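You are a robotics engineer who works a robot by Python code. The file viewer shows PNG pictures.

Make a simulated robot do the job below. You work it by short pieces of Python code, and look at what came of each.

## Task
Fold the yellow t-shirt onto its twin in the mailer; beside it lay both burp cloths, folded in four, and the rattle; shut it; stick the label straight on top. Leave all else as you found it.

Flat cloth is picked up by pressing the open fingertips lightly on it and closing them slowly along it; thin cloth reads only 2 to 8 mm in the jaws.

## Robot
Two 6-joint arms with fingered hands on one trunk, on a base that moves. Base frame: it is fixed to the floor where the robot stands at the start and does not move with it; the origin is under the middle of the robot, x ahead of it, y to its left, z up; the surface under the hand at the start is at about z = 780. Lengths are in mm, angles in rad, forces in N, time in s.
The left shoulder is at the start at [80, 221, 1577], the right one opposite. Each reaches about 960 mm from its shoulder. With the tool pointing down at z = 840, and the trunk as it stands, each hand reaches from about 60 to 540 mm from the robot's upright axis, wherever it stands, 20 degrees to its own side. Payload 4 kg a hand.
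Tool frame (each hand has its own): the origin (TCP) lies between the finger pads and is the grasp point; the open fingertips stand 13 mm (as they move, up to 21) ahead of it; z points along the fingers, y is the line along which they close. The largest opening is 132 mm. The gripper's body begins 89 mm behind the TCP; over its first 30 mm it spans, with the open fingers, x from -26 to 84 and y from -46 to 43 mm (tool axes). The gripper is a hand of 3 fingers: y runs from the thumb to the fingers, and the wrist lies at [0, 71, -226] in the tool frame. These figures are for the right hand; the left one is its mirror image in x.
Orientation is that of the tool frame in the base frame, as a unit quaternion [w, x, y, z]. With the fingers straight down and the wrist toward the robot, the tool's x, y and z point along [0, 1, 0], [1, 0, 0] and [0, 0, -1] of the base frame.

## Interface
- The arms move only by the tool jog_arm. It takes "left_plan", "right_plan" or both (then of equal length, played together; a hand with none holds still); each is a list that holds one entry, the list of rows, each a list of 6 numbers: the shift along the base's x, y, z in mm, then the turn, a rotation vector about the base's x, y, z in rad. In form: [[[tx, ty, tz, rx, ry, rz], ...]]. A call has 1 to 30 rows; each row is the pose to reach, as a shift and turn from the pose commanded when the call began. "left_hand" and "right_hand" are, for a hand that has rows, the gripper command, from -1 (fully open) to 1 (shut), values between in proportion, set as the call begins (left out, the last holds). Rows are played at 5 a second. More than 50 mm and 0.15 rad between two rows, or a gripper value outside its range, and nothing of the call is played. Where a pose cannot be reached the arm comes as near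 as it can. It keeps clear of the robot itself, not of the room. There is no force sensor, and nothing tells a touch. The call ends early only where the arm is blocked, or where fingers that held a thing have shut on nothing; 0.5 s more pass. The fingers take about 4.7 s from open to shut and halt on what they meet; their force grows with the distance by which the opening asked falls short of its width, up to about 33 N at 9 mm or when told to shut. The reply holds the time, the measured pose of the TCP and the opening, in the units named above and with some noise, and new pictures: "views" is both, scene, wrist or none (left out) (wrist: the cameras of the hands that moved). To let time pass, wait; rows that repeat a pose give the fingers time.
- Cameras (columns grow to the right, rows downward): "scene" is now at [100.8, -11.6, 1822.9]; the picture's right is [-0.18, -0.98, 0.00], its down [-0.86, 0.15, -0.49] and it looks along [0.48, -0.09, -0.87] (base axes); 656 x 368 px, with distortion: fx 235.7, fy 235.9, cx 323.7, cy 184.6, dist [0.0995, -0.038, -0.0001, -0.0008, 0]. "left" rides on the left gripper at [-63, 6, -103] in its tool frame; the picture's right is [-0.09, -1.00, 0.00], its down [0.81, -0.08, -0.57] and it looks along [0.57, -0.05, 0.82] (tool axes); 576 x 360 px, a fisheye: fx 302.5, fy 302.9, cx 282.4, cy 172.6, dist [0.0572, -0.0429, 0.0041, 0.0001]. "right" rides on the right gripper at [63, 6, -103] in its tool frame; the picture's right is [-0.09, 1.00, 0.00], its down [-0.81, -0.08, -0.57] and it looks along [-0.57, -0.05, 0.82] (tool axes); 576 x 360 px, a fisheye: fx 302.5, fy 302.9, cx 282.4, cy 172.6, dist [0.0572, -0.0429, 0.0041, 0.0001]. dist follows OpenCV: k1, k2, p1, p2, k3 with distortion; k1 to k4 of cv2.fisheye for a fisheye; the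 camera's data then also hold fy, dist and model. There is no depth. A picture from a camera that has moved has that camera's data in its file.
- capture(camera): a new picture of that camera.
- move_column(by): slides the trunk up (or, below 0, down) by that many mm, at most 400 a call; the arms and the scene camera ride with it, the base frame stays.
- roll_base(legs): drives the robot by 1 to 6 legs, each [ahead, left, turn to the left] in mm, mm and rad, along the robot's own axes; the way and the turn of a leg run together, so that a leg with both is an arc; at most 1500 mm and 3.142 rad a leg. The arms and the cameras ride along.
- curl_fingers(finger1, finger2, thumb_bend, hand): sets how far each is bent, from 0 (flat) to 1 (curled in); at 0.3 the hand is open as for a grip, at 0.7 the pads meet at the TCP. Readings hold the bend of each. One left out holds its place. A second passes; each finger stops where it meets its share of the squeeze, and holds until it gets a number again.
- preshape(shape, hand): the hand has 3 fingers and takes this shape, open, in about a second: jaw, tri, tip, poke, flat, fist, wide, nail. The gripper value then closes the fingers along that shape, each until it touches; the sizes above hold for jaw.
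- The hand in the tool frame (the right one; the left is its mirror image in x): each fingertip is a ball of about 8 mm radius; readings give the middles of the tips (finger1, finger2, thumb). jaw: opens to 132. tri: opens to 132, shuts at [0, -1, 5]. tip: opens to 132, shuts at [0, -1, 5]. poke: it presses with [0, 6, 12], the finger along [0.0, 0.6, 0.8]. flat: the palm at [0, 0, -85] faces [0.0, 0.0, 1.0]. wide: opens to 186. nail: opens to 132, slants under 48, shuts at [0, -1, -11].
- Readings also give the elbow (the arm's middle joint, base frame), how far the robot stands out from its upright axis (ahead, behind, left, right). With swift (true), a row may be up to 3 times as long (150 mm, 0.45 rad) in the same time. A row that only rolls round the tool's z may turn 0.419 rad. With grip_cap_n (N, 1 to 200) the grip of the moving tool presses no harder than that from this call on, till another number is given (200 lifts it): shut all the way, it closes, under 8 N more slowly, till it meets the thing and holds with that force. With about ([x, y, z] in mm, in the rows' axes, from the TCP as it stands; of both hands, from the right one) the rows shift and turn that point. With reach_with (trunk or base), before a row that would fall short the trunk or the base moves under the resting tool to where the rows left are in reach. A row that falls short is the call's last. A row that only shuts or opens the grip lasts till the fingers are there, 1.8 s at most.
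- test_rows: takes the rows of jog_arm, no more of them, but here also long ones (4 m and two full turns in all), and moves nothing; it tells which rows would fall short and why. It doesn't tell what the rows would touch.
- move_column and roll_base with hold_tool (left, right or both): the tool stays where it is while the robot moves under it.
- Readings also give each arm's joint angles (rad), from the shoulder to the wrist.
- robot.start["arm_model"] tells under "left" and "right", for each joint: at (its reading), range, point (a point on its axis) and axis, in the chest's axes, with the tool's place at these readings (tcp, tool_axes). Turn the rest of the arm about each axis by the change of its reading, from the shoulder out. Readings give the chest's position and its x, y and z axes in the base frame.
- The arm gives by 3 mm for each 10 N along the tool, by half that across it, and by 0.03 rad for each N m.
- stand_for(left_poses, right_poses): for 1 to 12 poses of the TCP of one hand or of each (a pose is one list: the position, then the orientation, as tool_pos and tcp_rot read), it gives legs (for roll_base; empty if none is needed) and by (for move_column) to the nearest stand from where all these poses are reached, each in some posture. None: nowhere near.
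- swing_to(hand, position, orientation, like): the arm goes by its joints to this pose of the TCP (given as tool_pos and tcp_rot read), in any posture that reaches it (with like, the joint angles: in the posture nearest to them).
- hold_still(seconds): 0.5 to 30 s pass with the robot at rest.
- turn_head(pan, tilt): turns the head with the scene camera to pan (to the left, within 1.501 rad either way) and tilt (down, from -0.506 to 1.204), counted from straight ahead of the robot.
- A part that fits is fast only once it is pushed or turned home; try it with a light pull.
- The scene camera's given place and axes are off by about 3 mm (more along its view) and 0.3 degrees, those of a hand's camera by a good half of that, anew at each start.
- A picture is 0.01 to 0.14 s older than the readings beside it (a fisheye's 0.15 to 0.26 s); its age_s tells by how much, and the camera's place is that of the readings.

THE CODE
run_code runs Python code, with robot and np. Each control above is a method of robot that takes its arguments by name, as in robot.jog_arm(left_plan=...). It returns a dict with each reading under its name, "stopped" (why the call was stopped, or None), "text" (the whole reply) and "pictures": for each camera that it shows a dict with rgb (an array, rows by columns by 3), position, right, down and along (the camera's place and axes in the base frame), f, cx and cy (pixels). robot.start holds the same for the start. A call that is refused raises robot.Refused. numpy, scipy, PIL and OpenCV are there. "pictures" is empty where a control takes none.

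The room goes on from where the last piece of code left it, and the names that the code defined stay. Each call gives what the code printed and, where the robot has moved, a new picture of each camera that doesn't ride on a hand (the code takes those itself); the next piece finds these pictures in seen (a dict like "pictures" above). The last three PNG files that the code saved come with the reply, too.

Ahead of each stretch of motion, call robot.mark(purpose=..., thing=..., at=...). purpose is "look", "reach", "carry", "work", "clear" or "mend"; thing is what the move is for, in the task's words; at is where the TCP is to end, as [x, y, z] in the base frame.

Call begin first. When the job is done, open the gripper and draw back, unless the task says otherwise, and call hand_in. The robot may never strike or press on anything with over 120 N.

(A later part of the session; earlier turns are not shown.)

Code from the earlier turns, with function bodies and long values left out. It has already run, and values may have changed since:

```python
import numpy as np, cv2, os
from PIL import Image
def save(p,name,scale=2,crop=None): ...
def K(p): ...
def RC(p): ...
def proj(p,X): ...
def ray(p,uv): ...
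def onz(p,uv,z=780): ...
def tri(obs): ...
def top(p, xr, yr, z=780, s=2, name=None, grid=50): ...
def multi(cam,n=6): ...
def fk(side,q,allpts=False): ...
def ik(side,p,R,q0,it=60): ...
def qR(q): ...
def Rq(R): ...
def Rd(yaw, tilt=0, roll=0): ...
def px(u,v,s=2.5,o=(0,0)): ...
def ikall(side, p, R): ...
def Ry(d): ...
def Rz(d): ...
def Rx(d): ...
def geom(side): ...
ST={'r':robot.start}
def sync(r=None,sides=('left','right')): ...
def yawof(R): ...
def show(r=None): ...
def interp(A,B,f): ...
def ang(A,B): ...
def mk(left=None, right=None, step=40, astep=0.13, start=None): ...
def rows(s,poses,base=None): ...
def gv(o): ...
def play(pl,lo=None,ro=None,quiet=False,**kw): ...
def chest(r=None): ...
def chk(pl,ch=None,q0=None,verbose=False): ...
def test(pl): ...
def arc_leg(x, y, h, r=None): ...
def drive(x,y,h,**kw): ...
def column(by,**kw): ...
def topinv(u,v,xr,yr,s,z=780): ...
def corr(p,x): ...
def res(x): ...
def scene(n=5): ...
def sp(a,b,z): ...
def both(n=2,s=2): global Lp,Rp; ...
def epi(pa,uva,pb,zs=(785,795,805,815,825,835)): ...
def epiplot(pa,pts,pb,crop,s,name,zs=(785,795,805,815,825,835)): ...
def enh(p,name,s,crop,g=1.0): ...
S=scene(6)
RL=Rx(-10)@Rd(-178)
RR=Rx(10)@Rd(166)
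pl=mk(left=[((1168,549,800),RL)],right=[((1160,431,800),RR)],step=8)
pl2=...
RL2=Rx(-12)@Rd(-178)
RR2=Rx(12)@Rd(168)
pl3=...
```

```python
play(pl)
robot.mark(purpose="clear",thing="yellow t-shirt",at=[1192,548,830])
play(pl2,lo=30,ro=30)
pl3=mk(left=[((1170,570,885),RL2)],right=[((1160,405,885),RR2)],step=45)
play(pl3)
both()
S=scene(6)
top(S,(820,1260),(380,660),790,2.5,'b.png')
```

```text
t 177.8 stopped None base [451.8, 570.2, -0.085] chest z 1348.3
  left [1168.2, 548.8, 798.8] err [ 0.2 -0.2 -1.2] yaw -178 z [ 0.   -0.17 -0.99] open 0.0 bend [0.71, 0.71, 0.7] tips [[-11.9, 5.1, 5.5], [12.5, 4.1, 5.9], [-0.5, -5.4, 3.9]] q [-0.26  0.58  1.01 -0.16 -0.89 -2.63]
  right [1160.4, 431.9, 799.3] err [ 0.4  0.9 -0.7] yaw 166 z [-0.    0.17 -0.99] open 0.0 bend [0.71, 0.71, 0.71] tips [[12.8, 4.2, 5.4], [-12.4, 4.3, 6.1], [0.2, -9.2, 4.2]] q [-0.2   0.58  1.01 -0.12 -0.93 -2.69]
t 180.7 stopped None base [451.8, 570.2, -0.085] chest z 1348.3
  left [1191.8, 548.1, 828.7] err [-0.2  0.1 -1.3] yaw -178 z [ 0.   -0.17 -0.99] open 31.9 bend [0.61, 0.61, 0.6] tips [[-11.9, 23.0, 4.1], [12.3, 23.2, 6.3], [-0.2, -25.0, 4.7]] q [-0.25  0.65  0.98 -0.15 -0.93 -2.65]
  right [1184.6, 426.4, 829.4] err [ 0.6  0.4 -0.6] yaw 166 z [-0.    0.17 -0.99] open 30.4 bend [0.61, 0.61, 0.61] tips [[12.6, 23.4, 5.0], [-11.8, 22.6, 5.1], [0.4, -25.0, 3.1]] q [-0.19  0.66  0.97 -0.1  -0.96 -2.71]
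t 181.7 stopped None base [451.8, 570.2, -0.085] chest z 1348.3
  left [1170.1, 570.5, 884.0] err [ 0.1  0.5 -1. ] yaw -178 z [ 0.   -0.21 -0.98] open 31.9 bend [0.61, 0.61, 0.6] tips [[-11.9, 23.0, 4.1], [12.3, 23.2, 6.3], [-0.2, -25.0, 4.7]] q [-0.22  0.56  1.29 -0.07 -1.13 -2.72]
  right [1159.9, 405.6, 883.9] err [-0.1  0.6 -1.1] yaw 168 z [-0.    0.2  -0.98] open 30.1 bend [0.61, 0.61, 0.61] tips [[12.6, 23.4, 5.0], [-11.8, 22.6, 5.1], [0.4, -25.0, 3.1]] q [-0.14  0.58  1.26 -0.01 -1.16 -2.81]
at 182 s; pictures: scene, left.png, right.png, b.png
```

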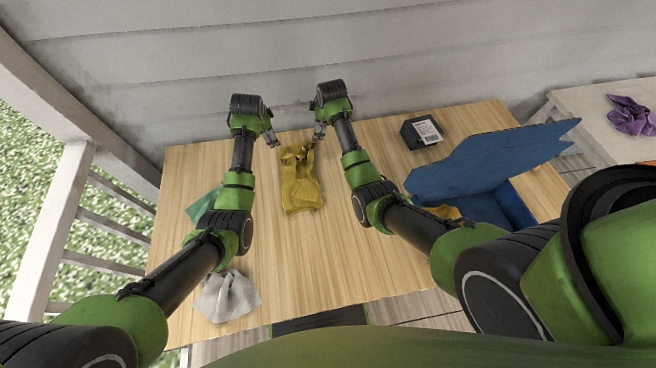

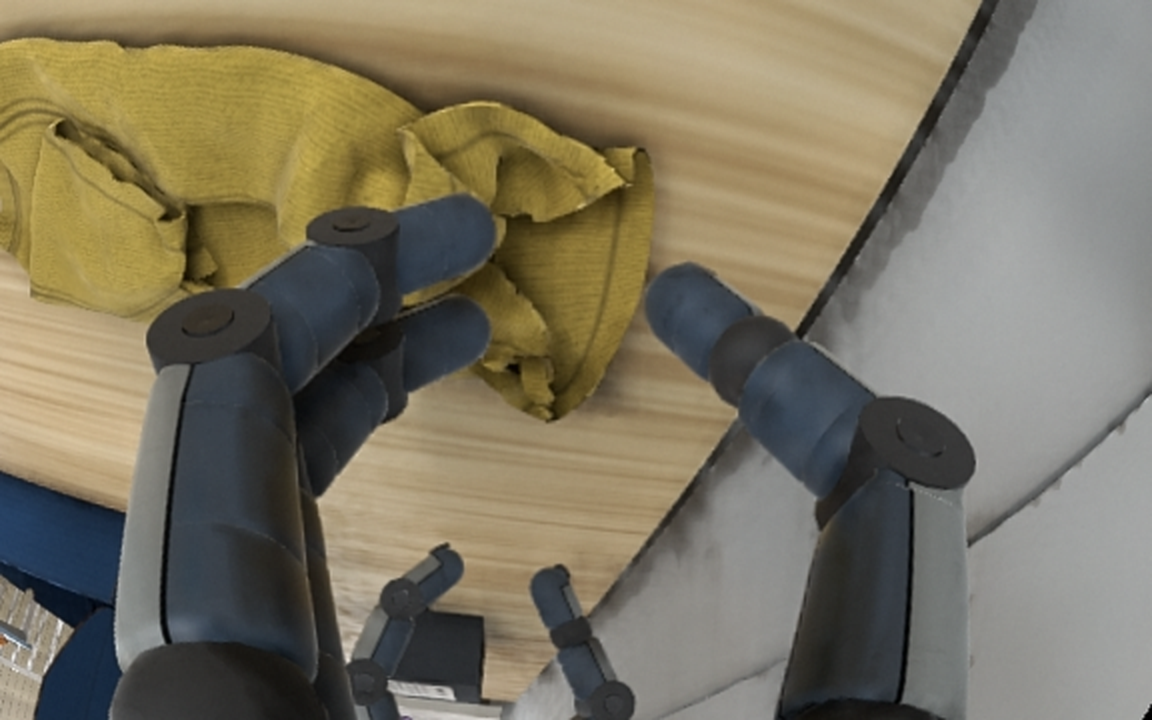

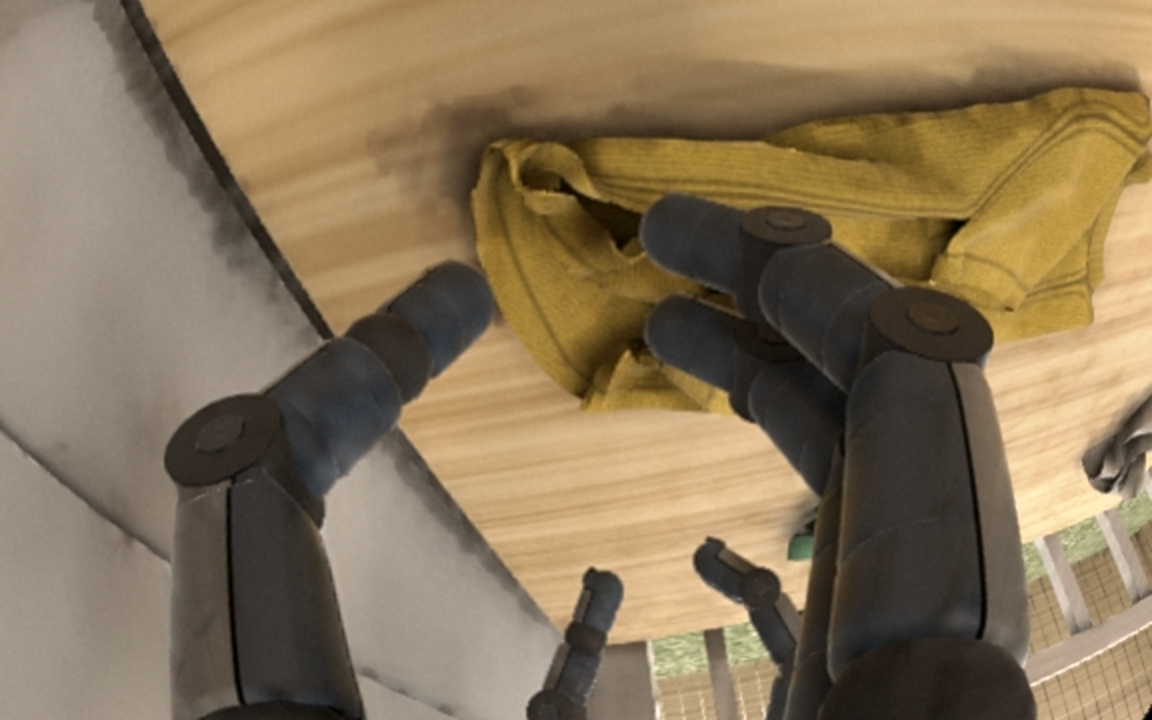

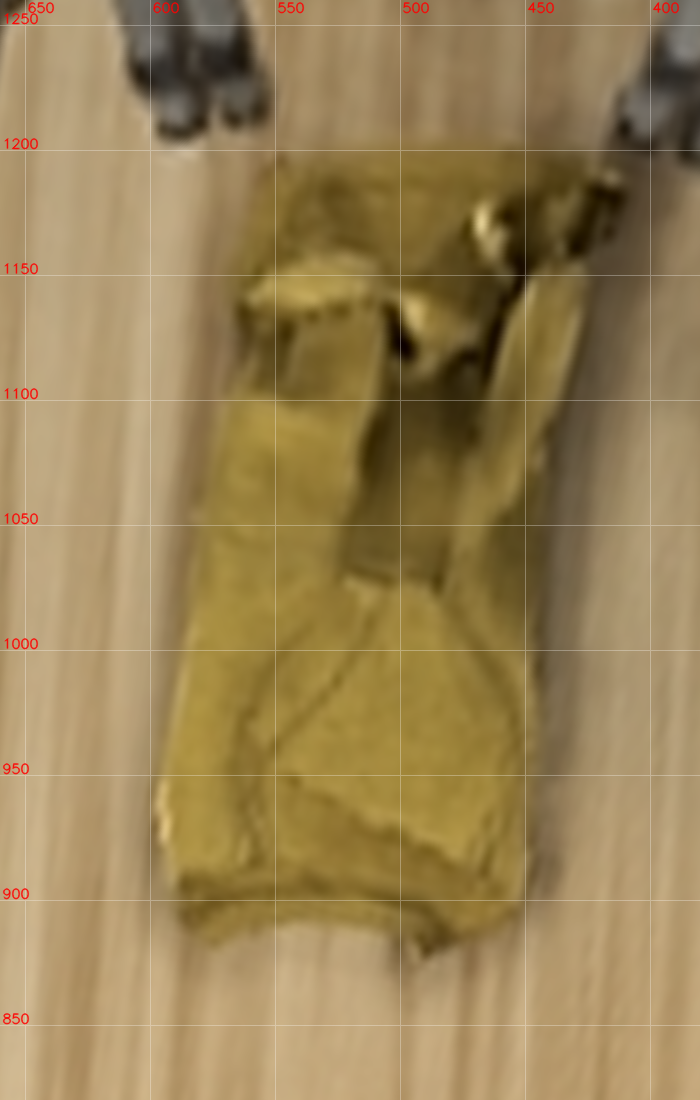

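```python
Lp=multi('left',4);Rp=multi('right',4)
enh(Lp,'left.png',5,(150,30,350,230),0.6)
enh(Rp,'right.png',5,(220,50,420,230),0.6)
a=top(Lp,(1000,1230),(400,620),800,2.5); b=top(Rp,(1000,1230),(400,620),800,2.5); c=top(S,(1000,1230),(400,620),800,2.5)
Image.fromarray(np.hstack([a,b,c])).save('b.png')
```

```text
at 182 s; pictures: left.png, right.png, b.png
```

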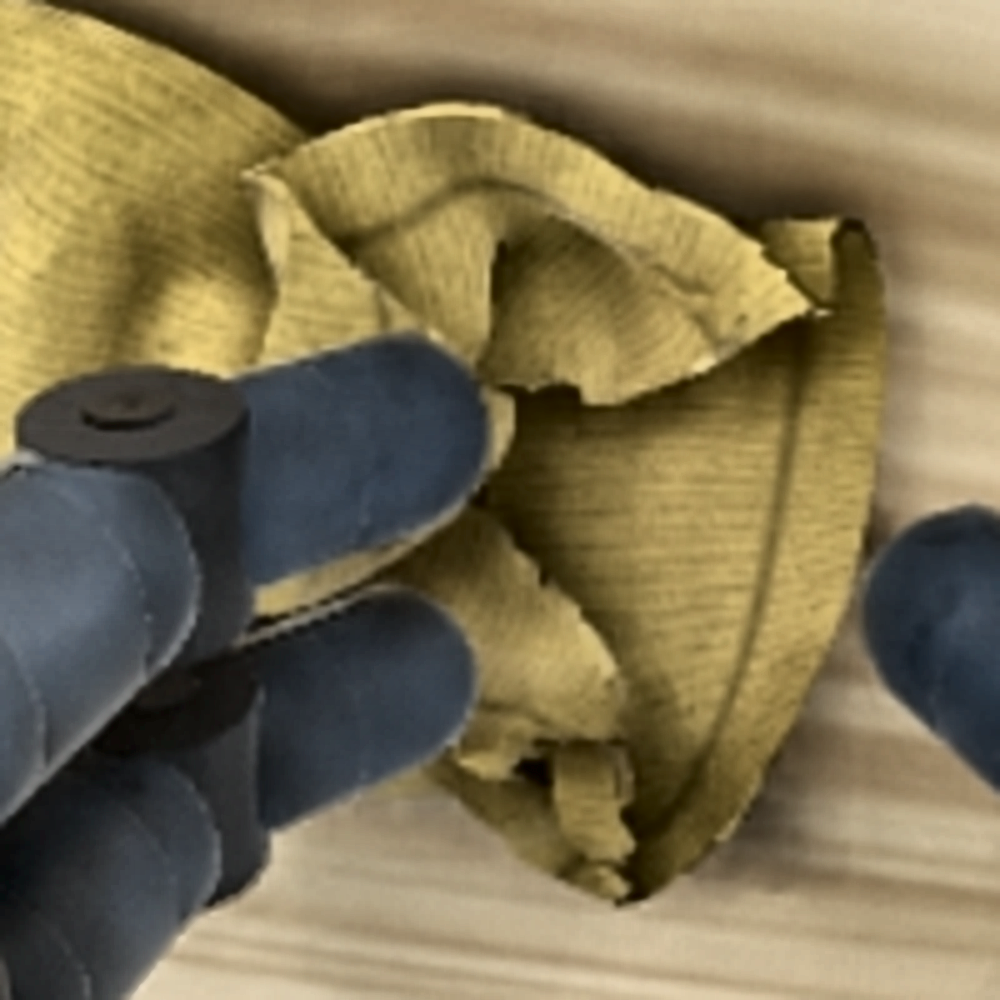

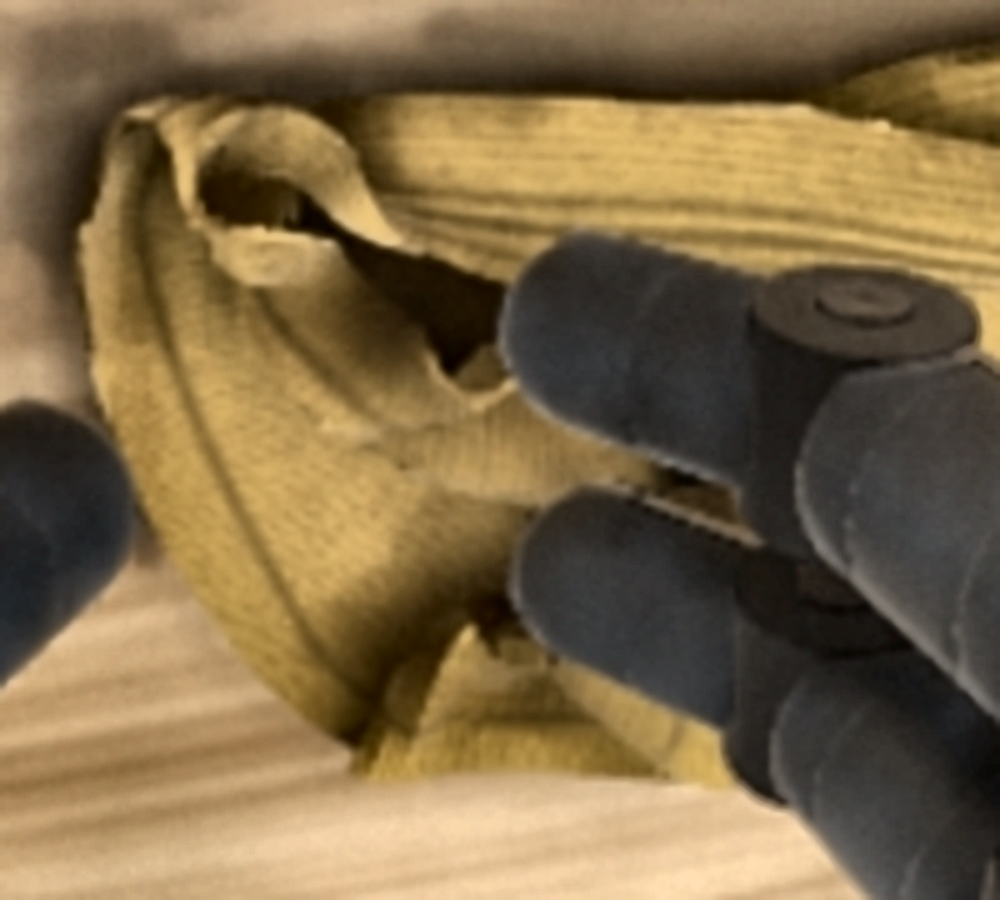

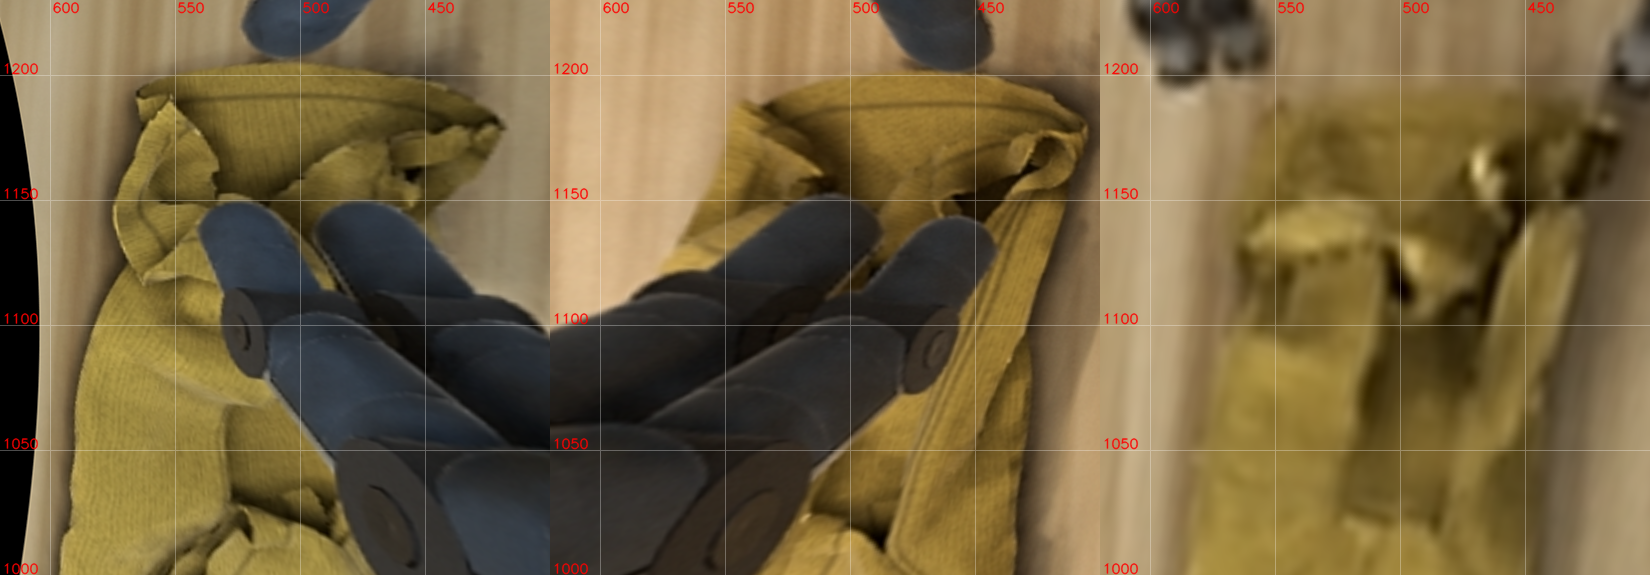

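```python
RS=Rx(-10)@Ry(-24)@Rd(-178); RH=Rx(14)@Rd(168)
off=RS@np.array([0,33,5.]); print(off, RS@np.array([12,33,5.]),RS@np.array([-12,33,5.]),RS@np.array([0,-33,4.]))
A=np.array([1088,542,798.])-off; B=np.array([1150,522,797.])-off; C=np.array([1212,498,796.])-off
pl=mk(left=[(A+[-5,4,35],RS),(A,RS)],right=[((995,485,845),RH),((992,495,799),RH)],step=[45,16])
chk(pl); test(pl)
pl2=mk(left=[(B,RS),(C,RS),(C+[0,10,50],RS)],step=[20,20,30],start={s:pl[s][-1] for s in pl})
chk(pl2)
```

```text
[-28.09495215  -4.25670395 -17.50868742] [-27.71236483 -16.03761894 -15.25842765] [-28.47753947   7.52421103 -19.75894719] [31.75558194  2.82898442  9.41168758]
left n 8 bad rows [] qmin [-0.39  0.2   1.37 -0.6  -1.07 -2.68] qmax [-0.24  0.49  1.59 -0.13 -0.69 -2.25]
right n 8 bad rows [] qmin [-0.35  0.12  1.38 -0.12 -1.25 -2.78] qmax [-0.16  0.49  1.78 -0.02 -1.13 -2.57]
every row is in reach
left fingertips at the last pose, as now bent (base frame): [[1097.0, 555.0, 799.0], [1097.0, 532.0, 803.0], [1140.0, 549.0, 821.0]]
right fingertips at the last pose, as now bent (base frame): [[967.0, 490.0, 792.0], [972.0, 513.0, 798.0], [1016.0, 492.0, 793.0]]
left n 10 bad rows [] qmin [-0.38  0.26  0.78 -0.82 -0.68 -2.25] qmax [-0.34  0.65  1.41 -0.6  -0.48 -2.  ]
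at 182 s; pictures: scene
```

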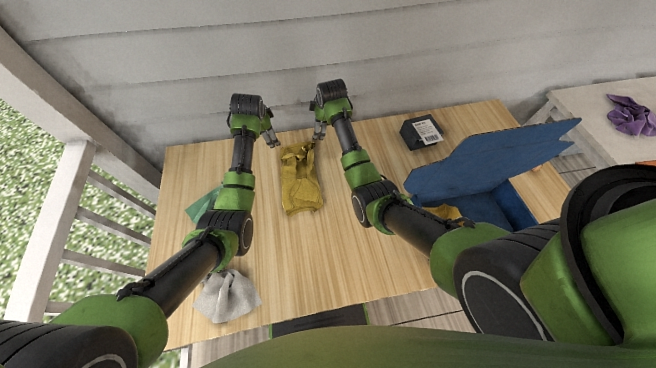

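```python
robot.mark(purpose="reach",thing="yellow t-shirt",at=[1116,546,816])
play(pl,lo=52)
both()
robot.mark(purpose="work",thing="yellow t-shirt",at=[1240,502,814])
play(pl2)
both()
S=scene(6)
top(S,(820,1260),(380,660),790,2.5,'b.png')
```

```text
t 184.7 stopped None base [451.8, 570.2, -0.085] chest z 1348.3
  left [1116.1, 546.9, 814.4] err [ 0.   0.6 -1.1] yaw -173 z [ 0.41 -0.16 -0.9 ] open 51.9 bend [0.54, 0.55, 0.54] tips [[-12.3, 33.7, 5.3], [12.7, 34.1, 4.7], [-0.4, -34.3, 3.9]] q [-0.39  0.21  1.48 -0.61 -0.7  -2.24]
  right [991.8, 495.8, 800.0] err [-0.2  0.8  1. ] yaw 168 z [-0.    0.24 -0.97] open 29.9 bend [0.61, 0.61, 0.61] tips [[12.1, 22.2, 4.8], [-11.8, 22.6, 5.1], [0.4, -25.0, 3.1]] q [-0.35  0.12  1.69 -0.13 -1.13 -2.57]
t 187.4 stopped None base [451.9, 570.2, -0.085] chest z 1348.3
  left [1240.3, 513.1, 862.1] err [ 0.2  0.8 -1.4] yaw -173 z [ 0.41 -0.16 -0.9 ] open 52.1 bend [0.54, 0.54, 0.54] tips [[-12.3, 33.7, 5.3], [12.7, 34.1, 4.7], [-0.4, -34.3, 3.9]] q [-0.34  0.59  1.03 -0.61 -0.62 -2.25]
  right [991.9, 496.1, 799.9] err [-0.1  1.1  0.9] yaw 168 z [ 0.    0.24 -0.97] open 30.1 bend [0.62, 0.62, 0.61] tips [[12.1, 22.2, 4.8], [-11.8, 22.0, 5.1], [0.1, -23.1, 2.9]] q [-0.35  0.12  1.69 -0.13 -1.13 -2.56]
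at 188 s; pictures: scene, left.png, right.png, b.png
```

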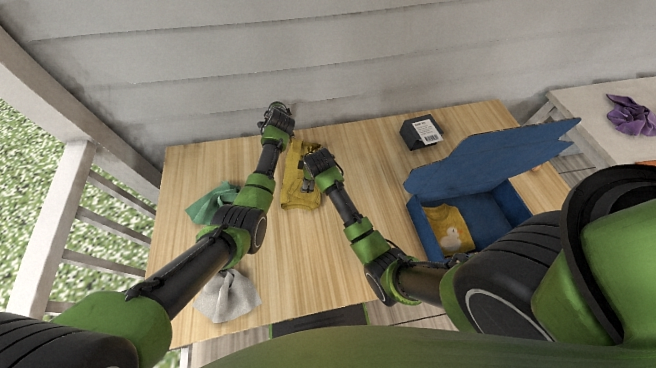

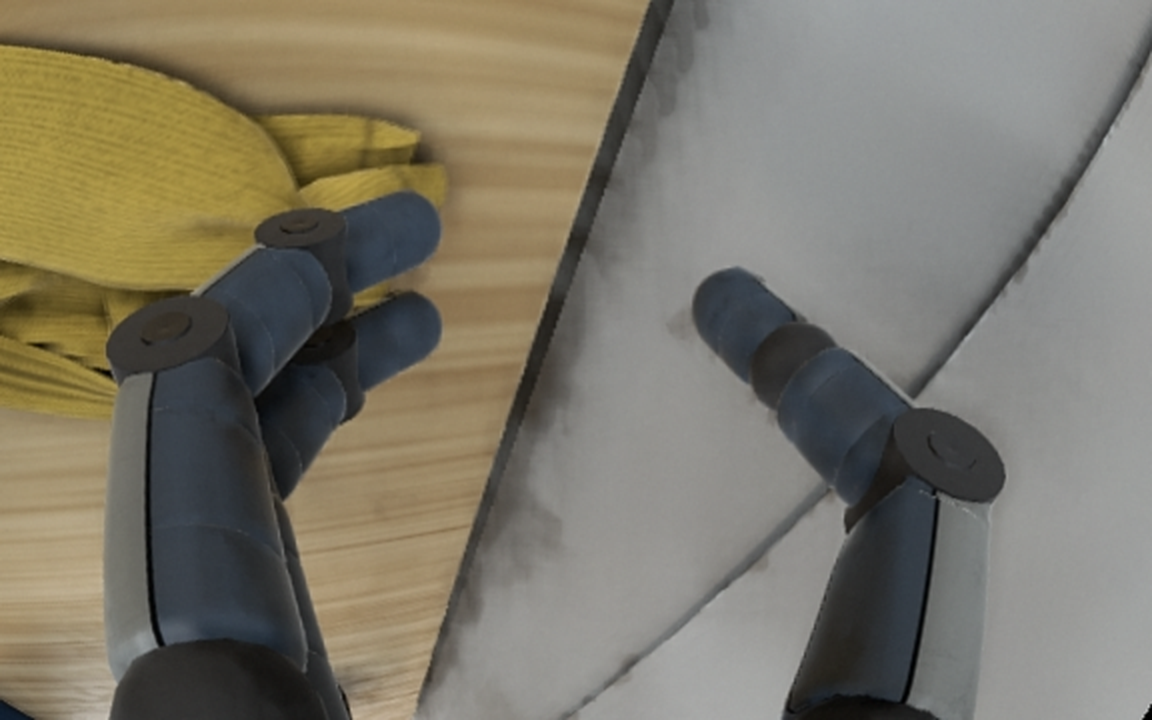

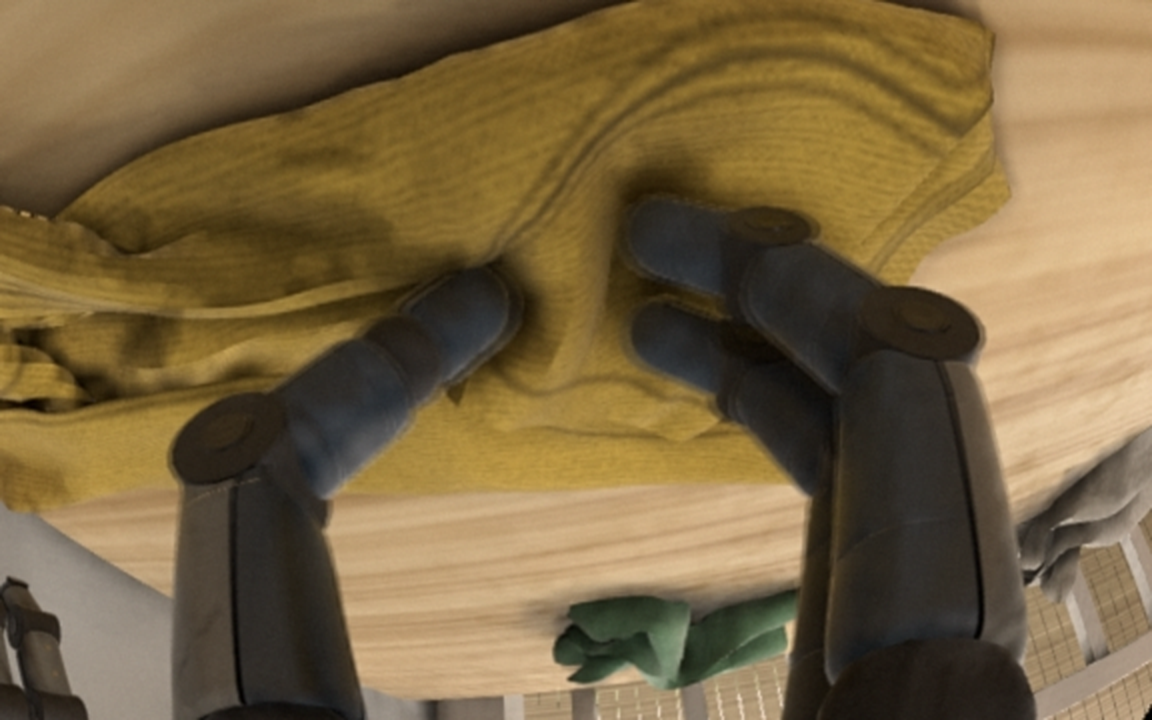

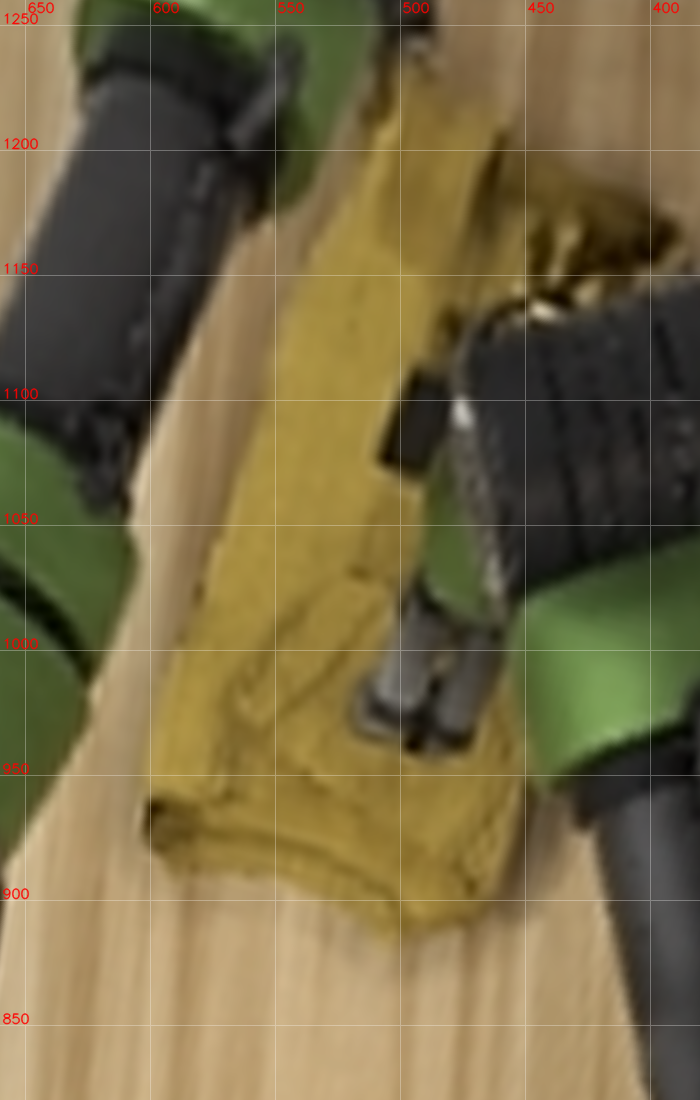

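```python
RLh=Rx(-14)@Rd(-178); RRs=Rx(10)@Ry(-24)@Rd(164)
robot.mark(purpose="reach",thing="yellow t-shirt",at=[1090,405,880])
pl=mk(left=[((1180,560,885),Rx(-12)@Ry(-16)@Rd(-178)),((1000,590,880),RLh)],right=[((995,470,850),RH),((1090,400,885),RRs)],step=45)
chk(pl); test(pl)
play(pl,lo=40,ro=52)
both()
S=scene(6)
top(S,(820,1260),(340,660),790,2.5,'b.png')
```

```text
left n 7 bad rows [] qmin [-0.31  0.12  1.23 -0.4  -1.31 -2.67] qmax [-0.27  0.51  1.91 -0.08 -0.75 -2.45]
right n 7 bad rows [] qmin [-0.32  0.13  1.74 -0.24 -1.27 -2.65] qmax [-0.19  0.15  1.81 -0.07 -0.86 -2.56]
every row is in reach
left fingertips at the last pose, as now bent (base frame): [[965.0, 600.0, 871.0], [966.0, 576.0, 877.0], [1035.0, 591.0, 875.0]]
right fingertips at the last pose, as now bent (base frame): [[1074.0, 396.0, 872.0], [1080.0, 418.0, 877.0], [1109.0, 395.0, 887.0]]
t 190.5 stopped None base [451.8, 570.2, -0.085] chest z 1348.3
  left [999.9, 590.9, 879.1] err [-0.1  0.9 -0.9] yaw -178 z [ 0.   -0.24 -0.97] open 39.8 bend [0.58, 0.58, 0.58] tips [[-12.7, 27.7, 4.7], [12.7, 27.5, 5.1], [-0.6, -29.2, 4.0]] q [-0.28  0.11  1.93 -0.09 -1.31 -2.66]
  right [1089.6, 400.5, 885.1] err [-0.4  0.5  0.1] yaw 159 z [ 0.4   0.16 -0.9 ] open 51.7 bend [0.54, 0.54, 0.55] tips [[12.1, 34.3, 5.0], [-12.2, 34.8, 4.7], [0.1, -34.6, 5.4]] q [-0.19  0.14  1.78 -0.24 -0.87 -2.56]
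at 190 s; pictures: scene, left.png, right.png, b.png
```

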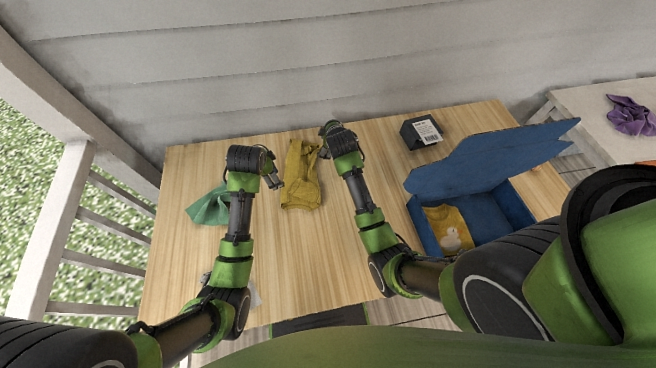

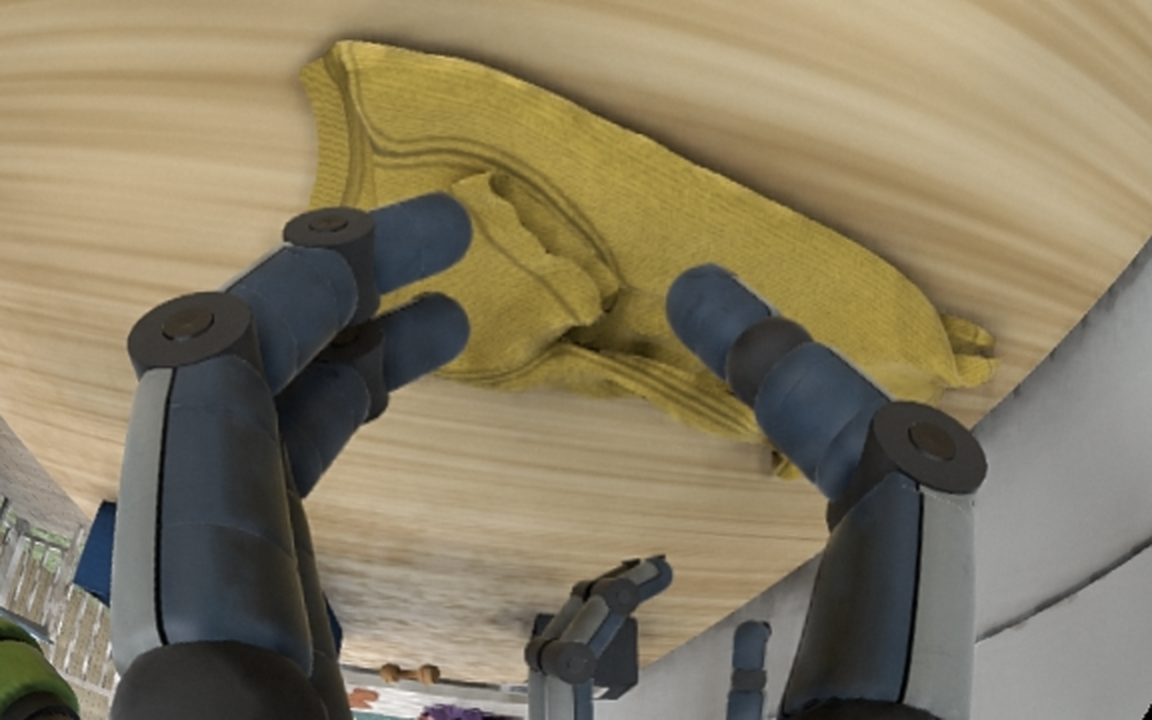

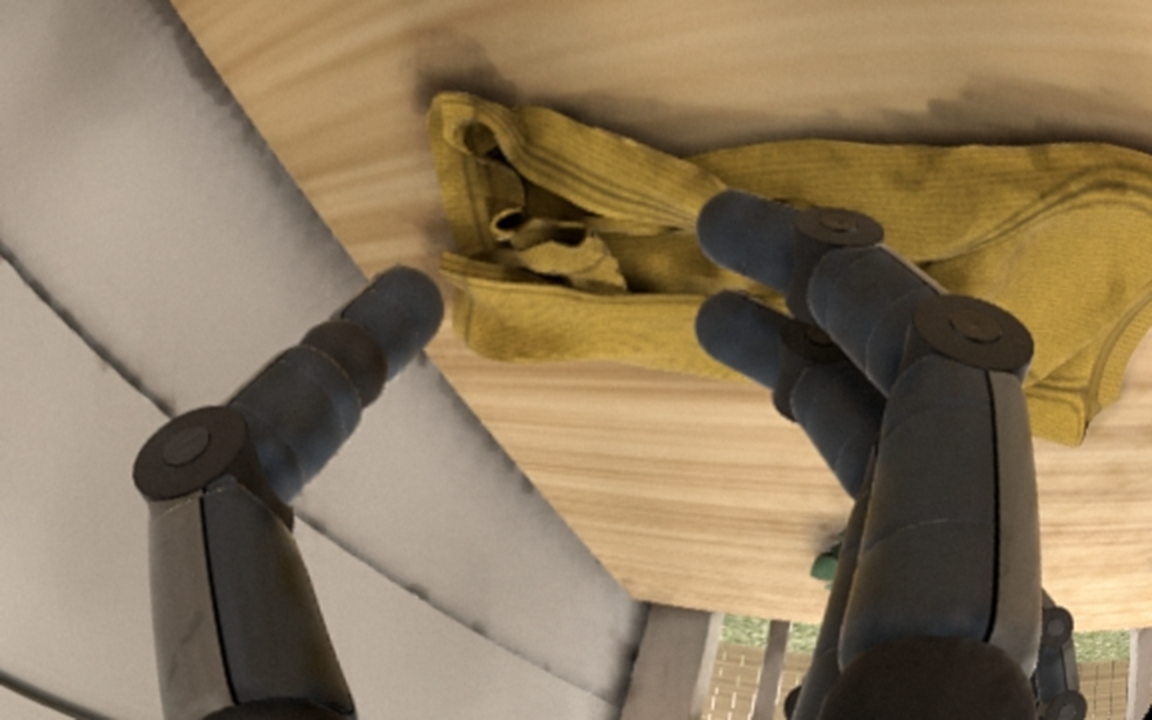

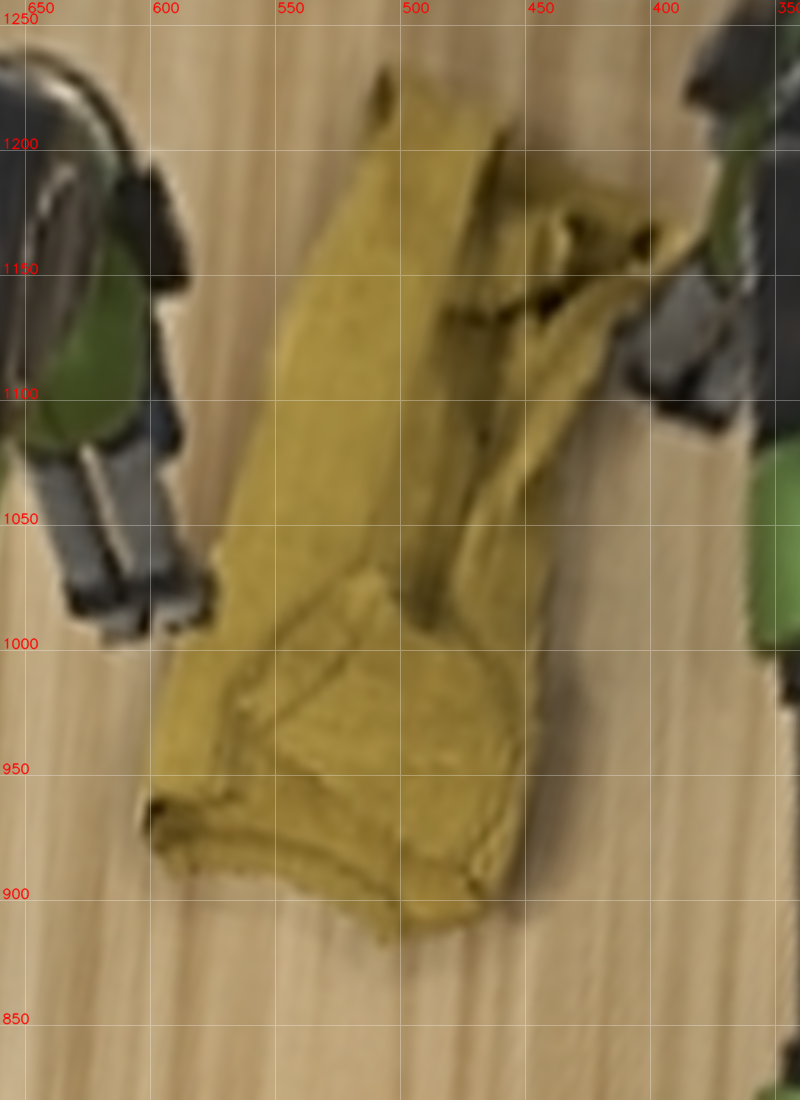

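```python
a=top(Rp,(1000,1250),(350,570),795,3); c=top(S,(1000,1250),(350,570),795,3)
Image.fromarray(np.hstack([a,c])).save('b.png')
enh(Rp,'right.png',6,(205,35,385,195),0.6)
```

```text
at 190 s; pictures: b.png, right.png
```

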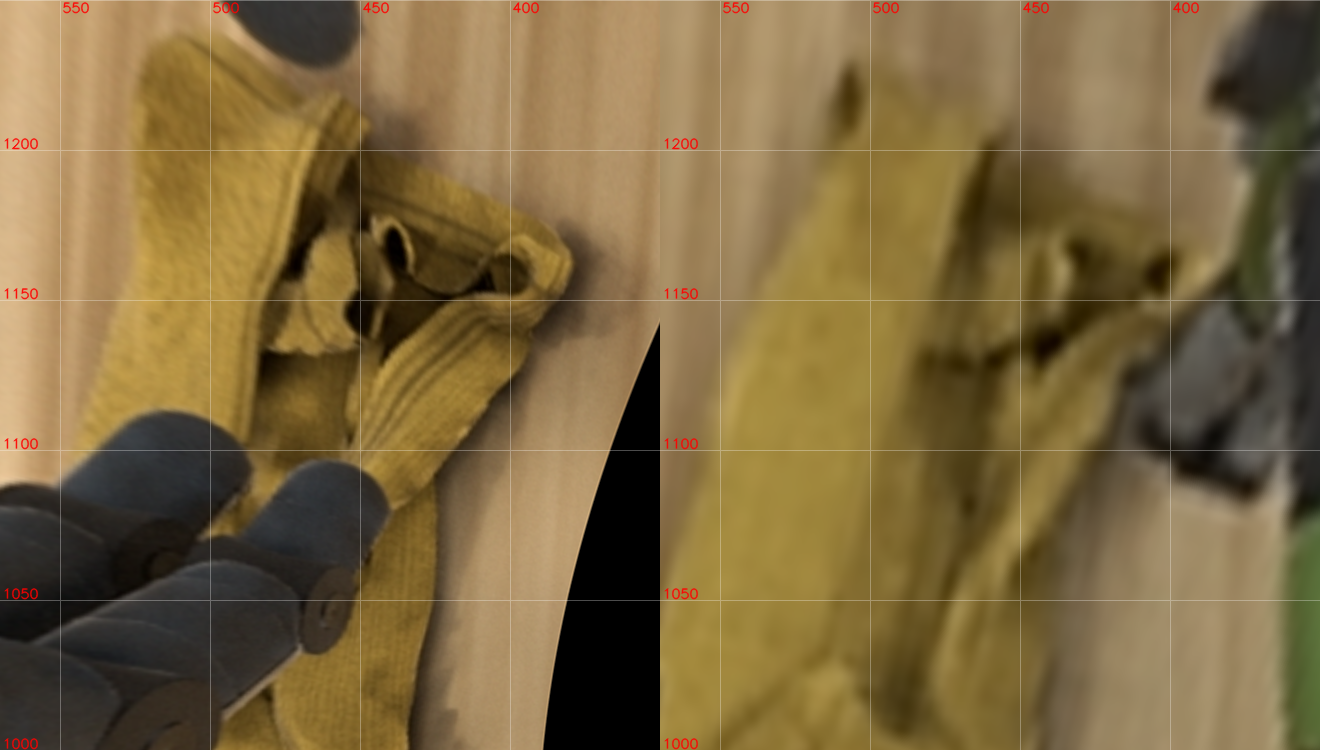

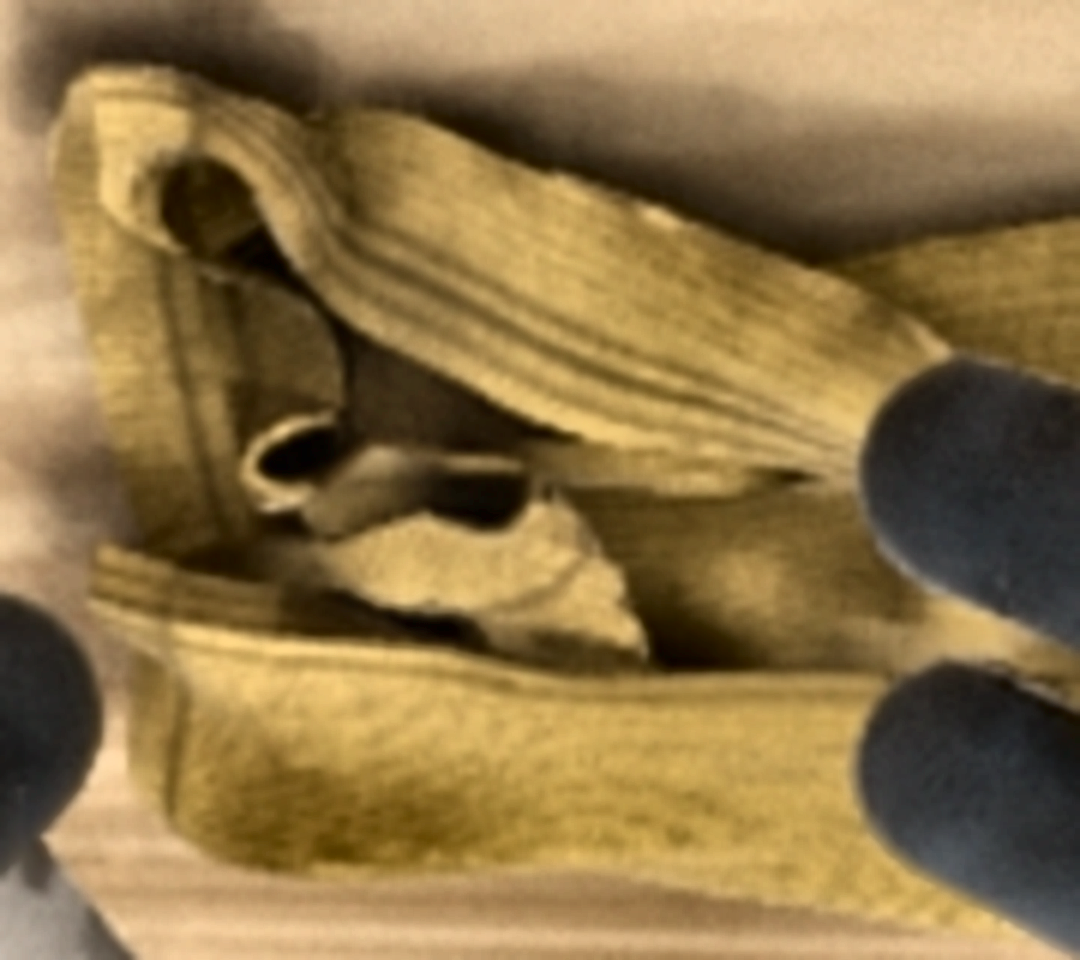

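```python
RRs=Rx(10)@Ry(-24)@Rd(168)
off=RRs@np.array([0,34,5.]); print(off)
A=np.array([1092,460,798.])-off; B=np.array([1150,446,796.])-off; C=np.array([1208,434,796.])-off
pl=mk(left=[((985,535,835),RLh),((985,522,799),RLh)],right=[(A+[-8,-6,35],RRs),(A,RRs)],step=[40,16])
chk(pl); test(pl)
pl2=mk(right=[(B,RRs),(C,RRs),(C+[0,-10,50],RRs)],step=[20,20,30],start={s:pl[s][-1] for s in pl})
chk(pl2)
robot.mark(purpose="reach",thing="yellow t-shirt",at=[float(v) for v in A])
play(pl)
robot.mark(purpose="work",thing="yellow t-shirt",at=[float(v) for v in C])
play(pl2)
# on toward the shoulder corners
RL=Rx(-12)@Rd(-180); RR=Rx(12)@Rd(166)
robot.mark(purpose="reach",thing="yellow t-shirt",at=[900,440,870])
pl=mk(left=[((980,545,850),RLh),((930,620,875),RL)],right=[((1130,400,890),Rx(12)@Ry(-12)@Rd(166)),((900,420,875),RR)],step=48)
chk(pl); play(pl)
both()
S=scene(6)
top(S,(820,1260),(340,660),790,2.5,'b.png')
```

```text
[-28.3481149   10.10369356 -16.59215953]
left n 5 bad rows [] qmin [-0.44  0.11  1.68 -0.2  -1.25 -2.59] qmax [-0.34  0.11  1.85 -0.13 -1.1  -2.47]
right n 5 bad rows [] qmin [-0.28  0.17  1.46 -0.38 -0.8  -2.53] qmax [-0.23  0.22  1.68 -0.28 -0.64 -2.42]
every row is in reach
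left fingertips at the last pose, as now bent (base frame): [[956.0, 532.0, 790.0], [957.0, 508.0, 796.0], [1014.0, 522.0, 794.0]]
right fingertips at the last pose, as now bent (base frame): [[1090.0, 449.0, 794.0], [1094.0, 472.0, 800.0], [1153.0, 441.0, 823.0]]
right n 8 bad rows [] qmin [-0.26  0.27  0.91 -0.37 -0.62 -2.57] qmax [-0.18  0.58  1.39 -0.25 -0.43 -2.44]
t 192.9 stopped None base [451.8, 570.2, -0.085] chest z 1348.4
  left [985.7, 523.1, 800.9] err [0.7 1.1 1.9] yaw -178 z [ 0.   -0.24 -0.97] open 41.6 bend [0.58, 0.58, 0.57] tips [[-12.7, 27.7, 4.7], [12.7, 27.5, 5.1], [-0.6, -29.0, 2.8]] q [-0.44  0.11  1.7  -0.21 -1.11 -2.46]
  right [1120.8, 450.3, 814.5] err [ 0.5  0.4 -0.1] yaw 163 z [ 0.41  0.16 -0.9 ] open 51.3 bend [0.54, 0.54, 0.55] tips [[11.3, 33.3, 6.1], [-12.2, 34.8, 4.7], [0.1, -34.6, 5.4]] q [-0.28  0.22  1.48 -0.39 -0.65 -2.42]
t 195.3 stopped None base [451.9, 570.2, -0.085] chest z 1348.3
  left [986.2, 522.7, 801.0] err [1.2 0.7 2. ] yaw -178 z [ 0.   -0.24 -0.97] open 39.8 bend [0.58, 0.58, 0.58] tips [[-12.7, 27.7, 4.7], [12.7, 27.5, 5.1], [-0.3, -28.8, 4.4]] q [-0.44  0.11  1.7  -0.22 -1.11 -2.46]
  right [1236.5, 413.8, 862.0] err [ 0.2 -0.1 -0.6] yaw 163 z [ 0.41  0.16 -0.9 ] open 51.5 bend [0.54, 0.54, 0.55] tips [[12.4, 33.7, 4.5], [-12.2, 34.8, 4.7], [0.1, -34.6, 5.4]] q [-0.18  0.54  1.13 -0.26 -0.6  -2.57]
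left n 8 bad rows [] qmin [-0.42 -0.07  1.74 -0.19 -1.33 -2.71] qmax [-0.28  0.1   2.12 -0.08 -1.14 -2.49]
right n 8 bad rows [] qmin [-0.23 -0.09  1.28 -0.17 -1.39 -2.72] qmax [-0.14  0.48  2.15 -0.07 -0.75 -2.65]
t 197.7 stopped None base [451.8, 570.2, -0.085] chest z 1348.3
  left [930.7, 621.0, 873.8] err [ 0.7  1.  -1.2] yaw -180 z [-0.   -0.21 -0.98] open 40.0 bend [0.58, 0.58, 0.58] tips [[-12.7, 27.7, 4.7], [12.7, 27.5, 5.1], [-0.2, -30.5, 6.2]] q [-0.28 -0.08  2.13 -0.08 -1.33 -2.71]
  right [900.4, 419.9, 874.2] err [ 0.4 -0.1 -0.8] yaw 166 z [ 0.    0.21 -0.98] open 51.5 bend [0.54, 0.54, 0.55] tips [[12.4, 33.7, 4.5], [-12.2, 34.8, 4.7], [0.1, -34.6, 5.4]] q [-0.23 -0.1   2.16 -0.08 -1.39 -2.7 ]
at 198 s; pictures: scene, left.png, right.png, b.png
```

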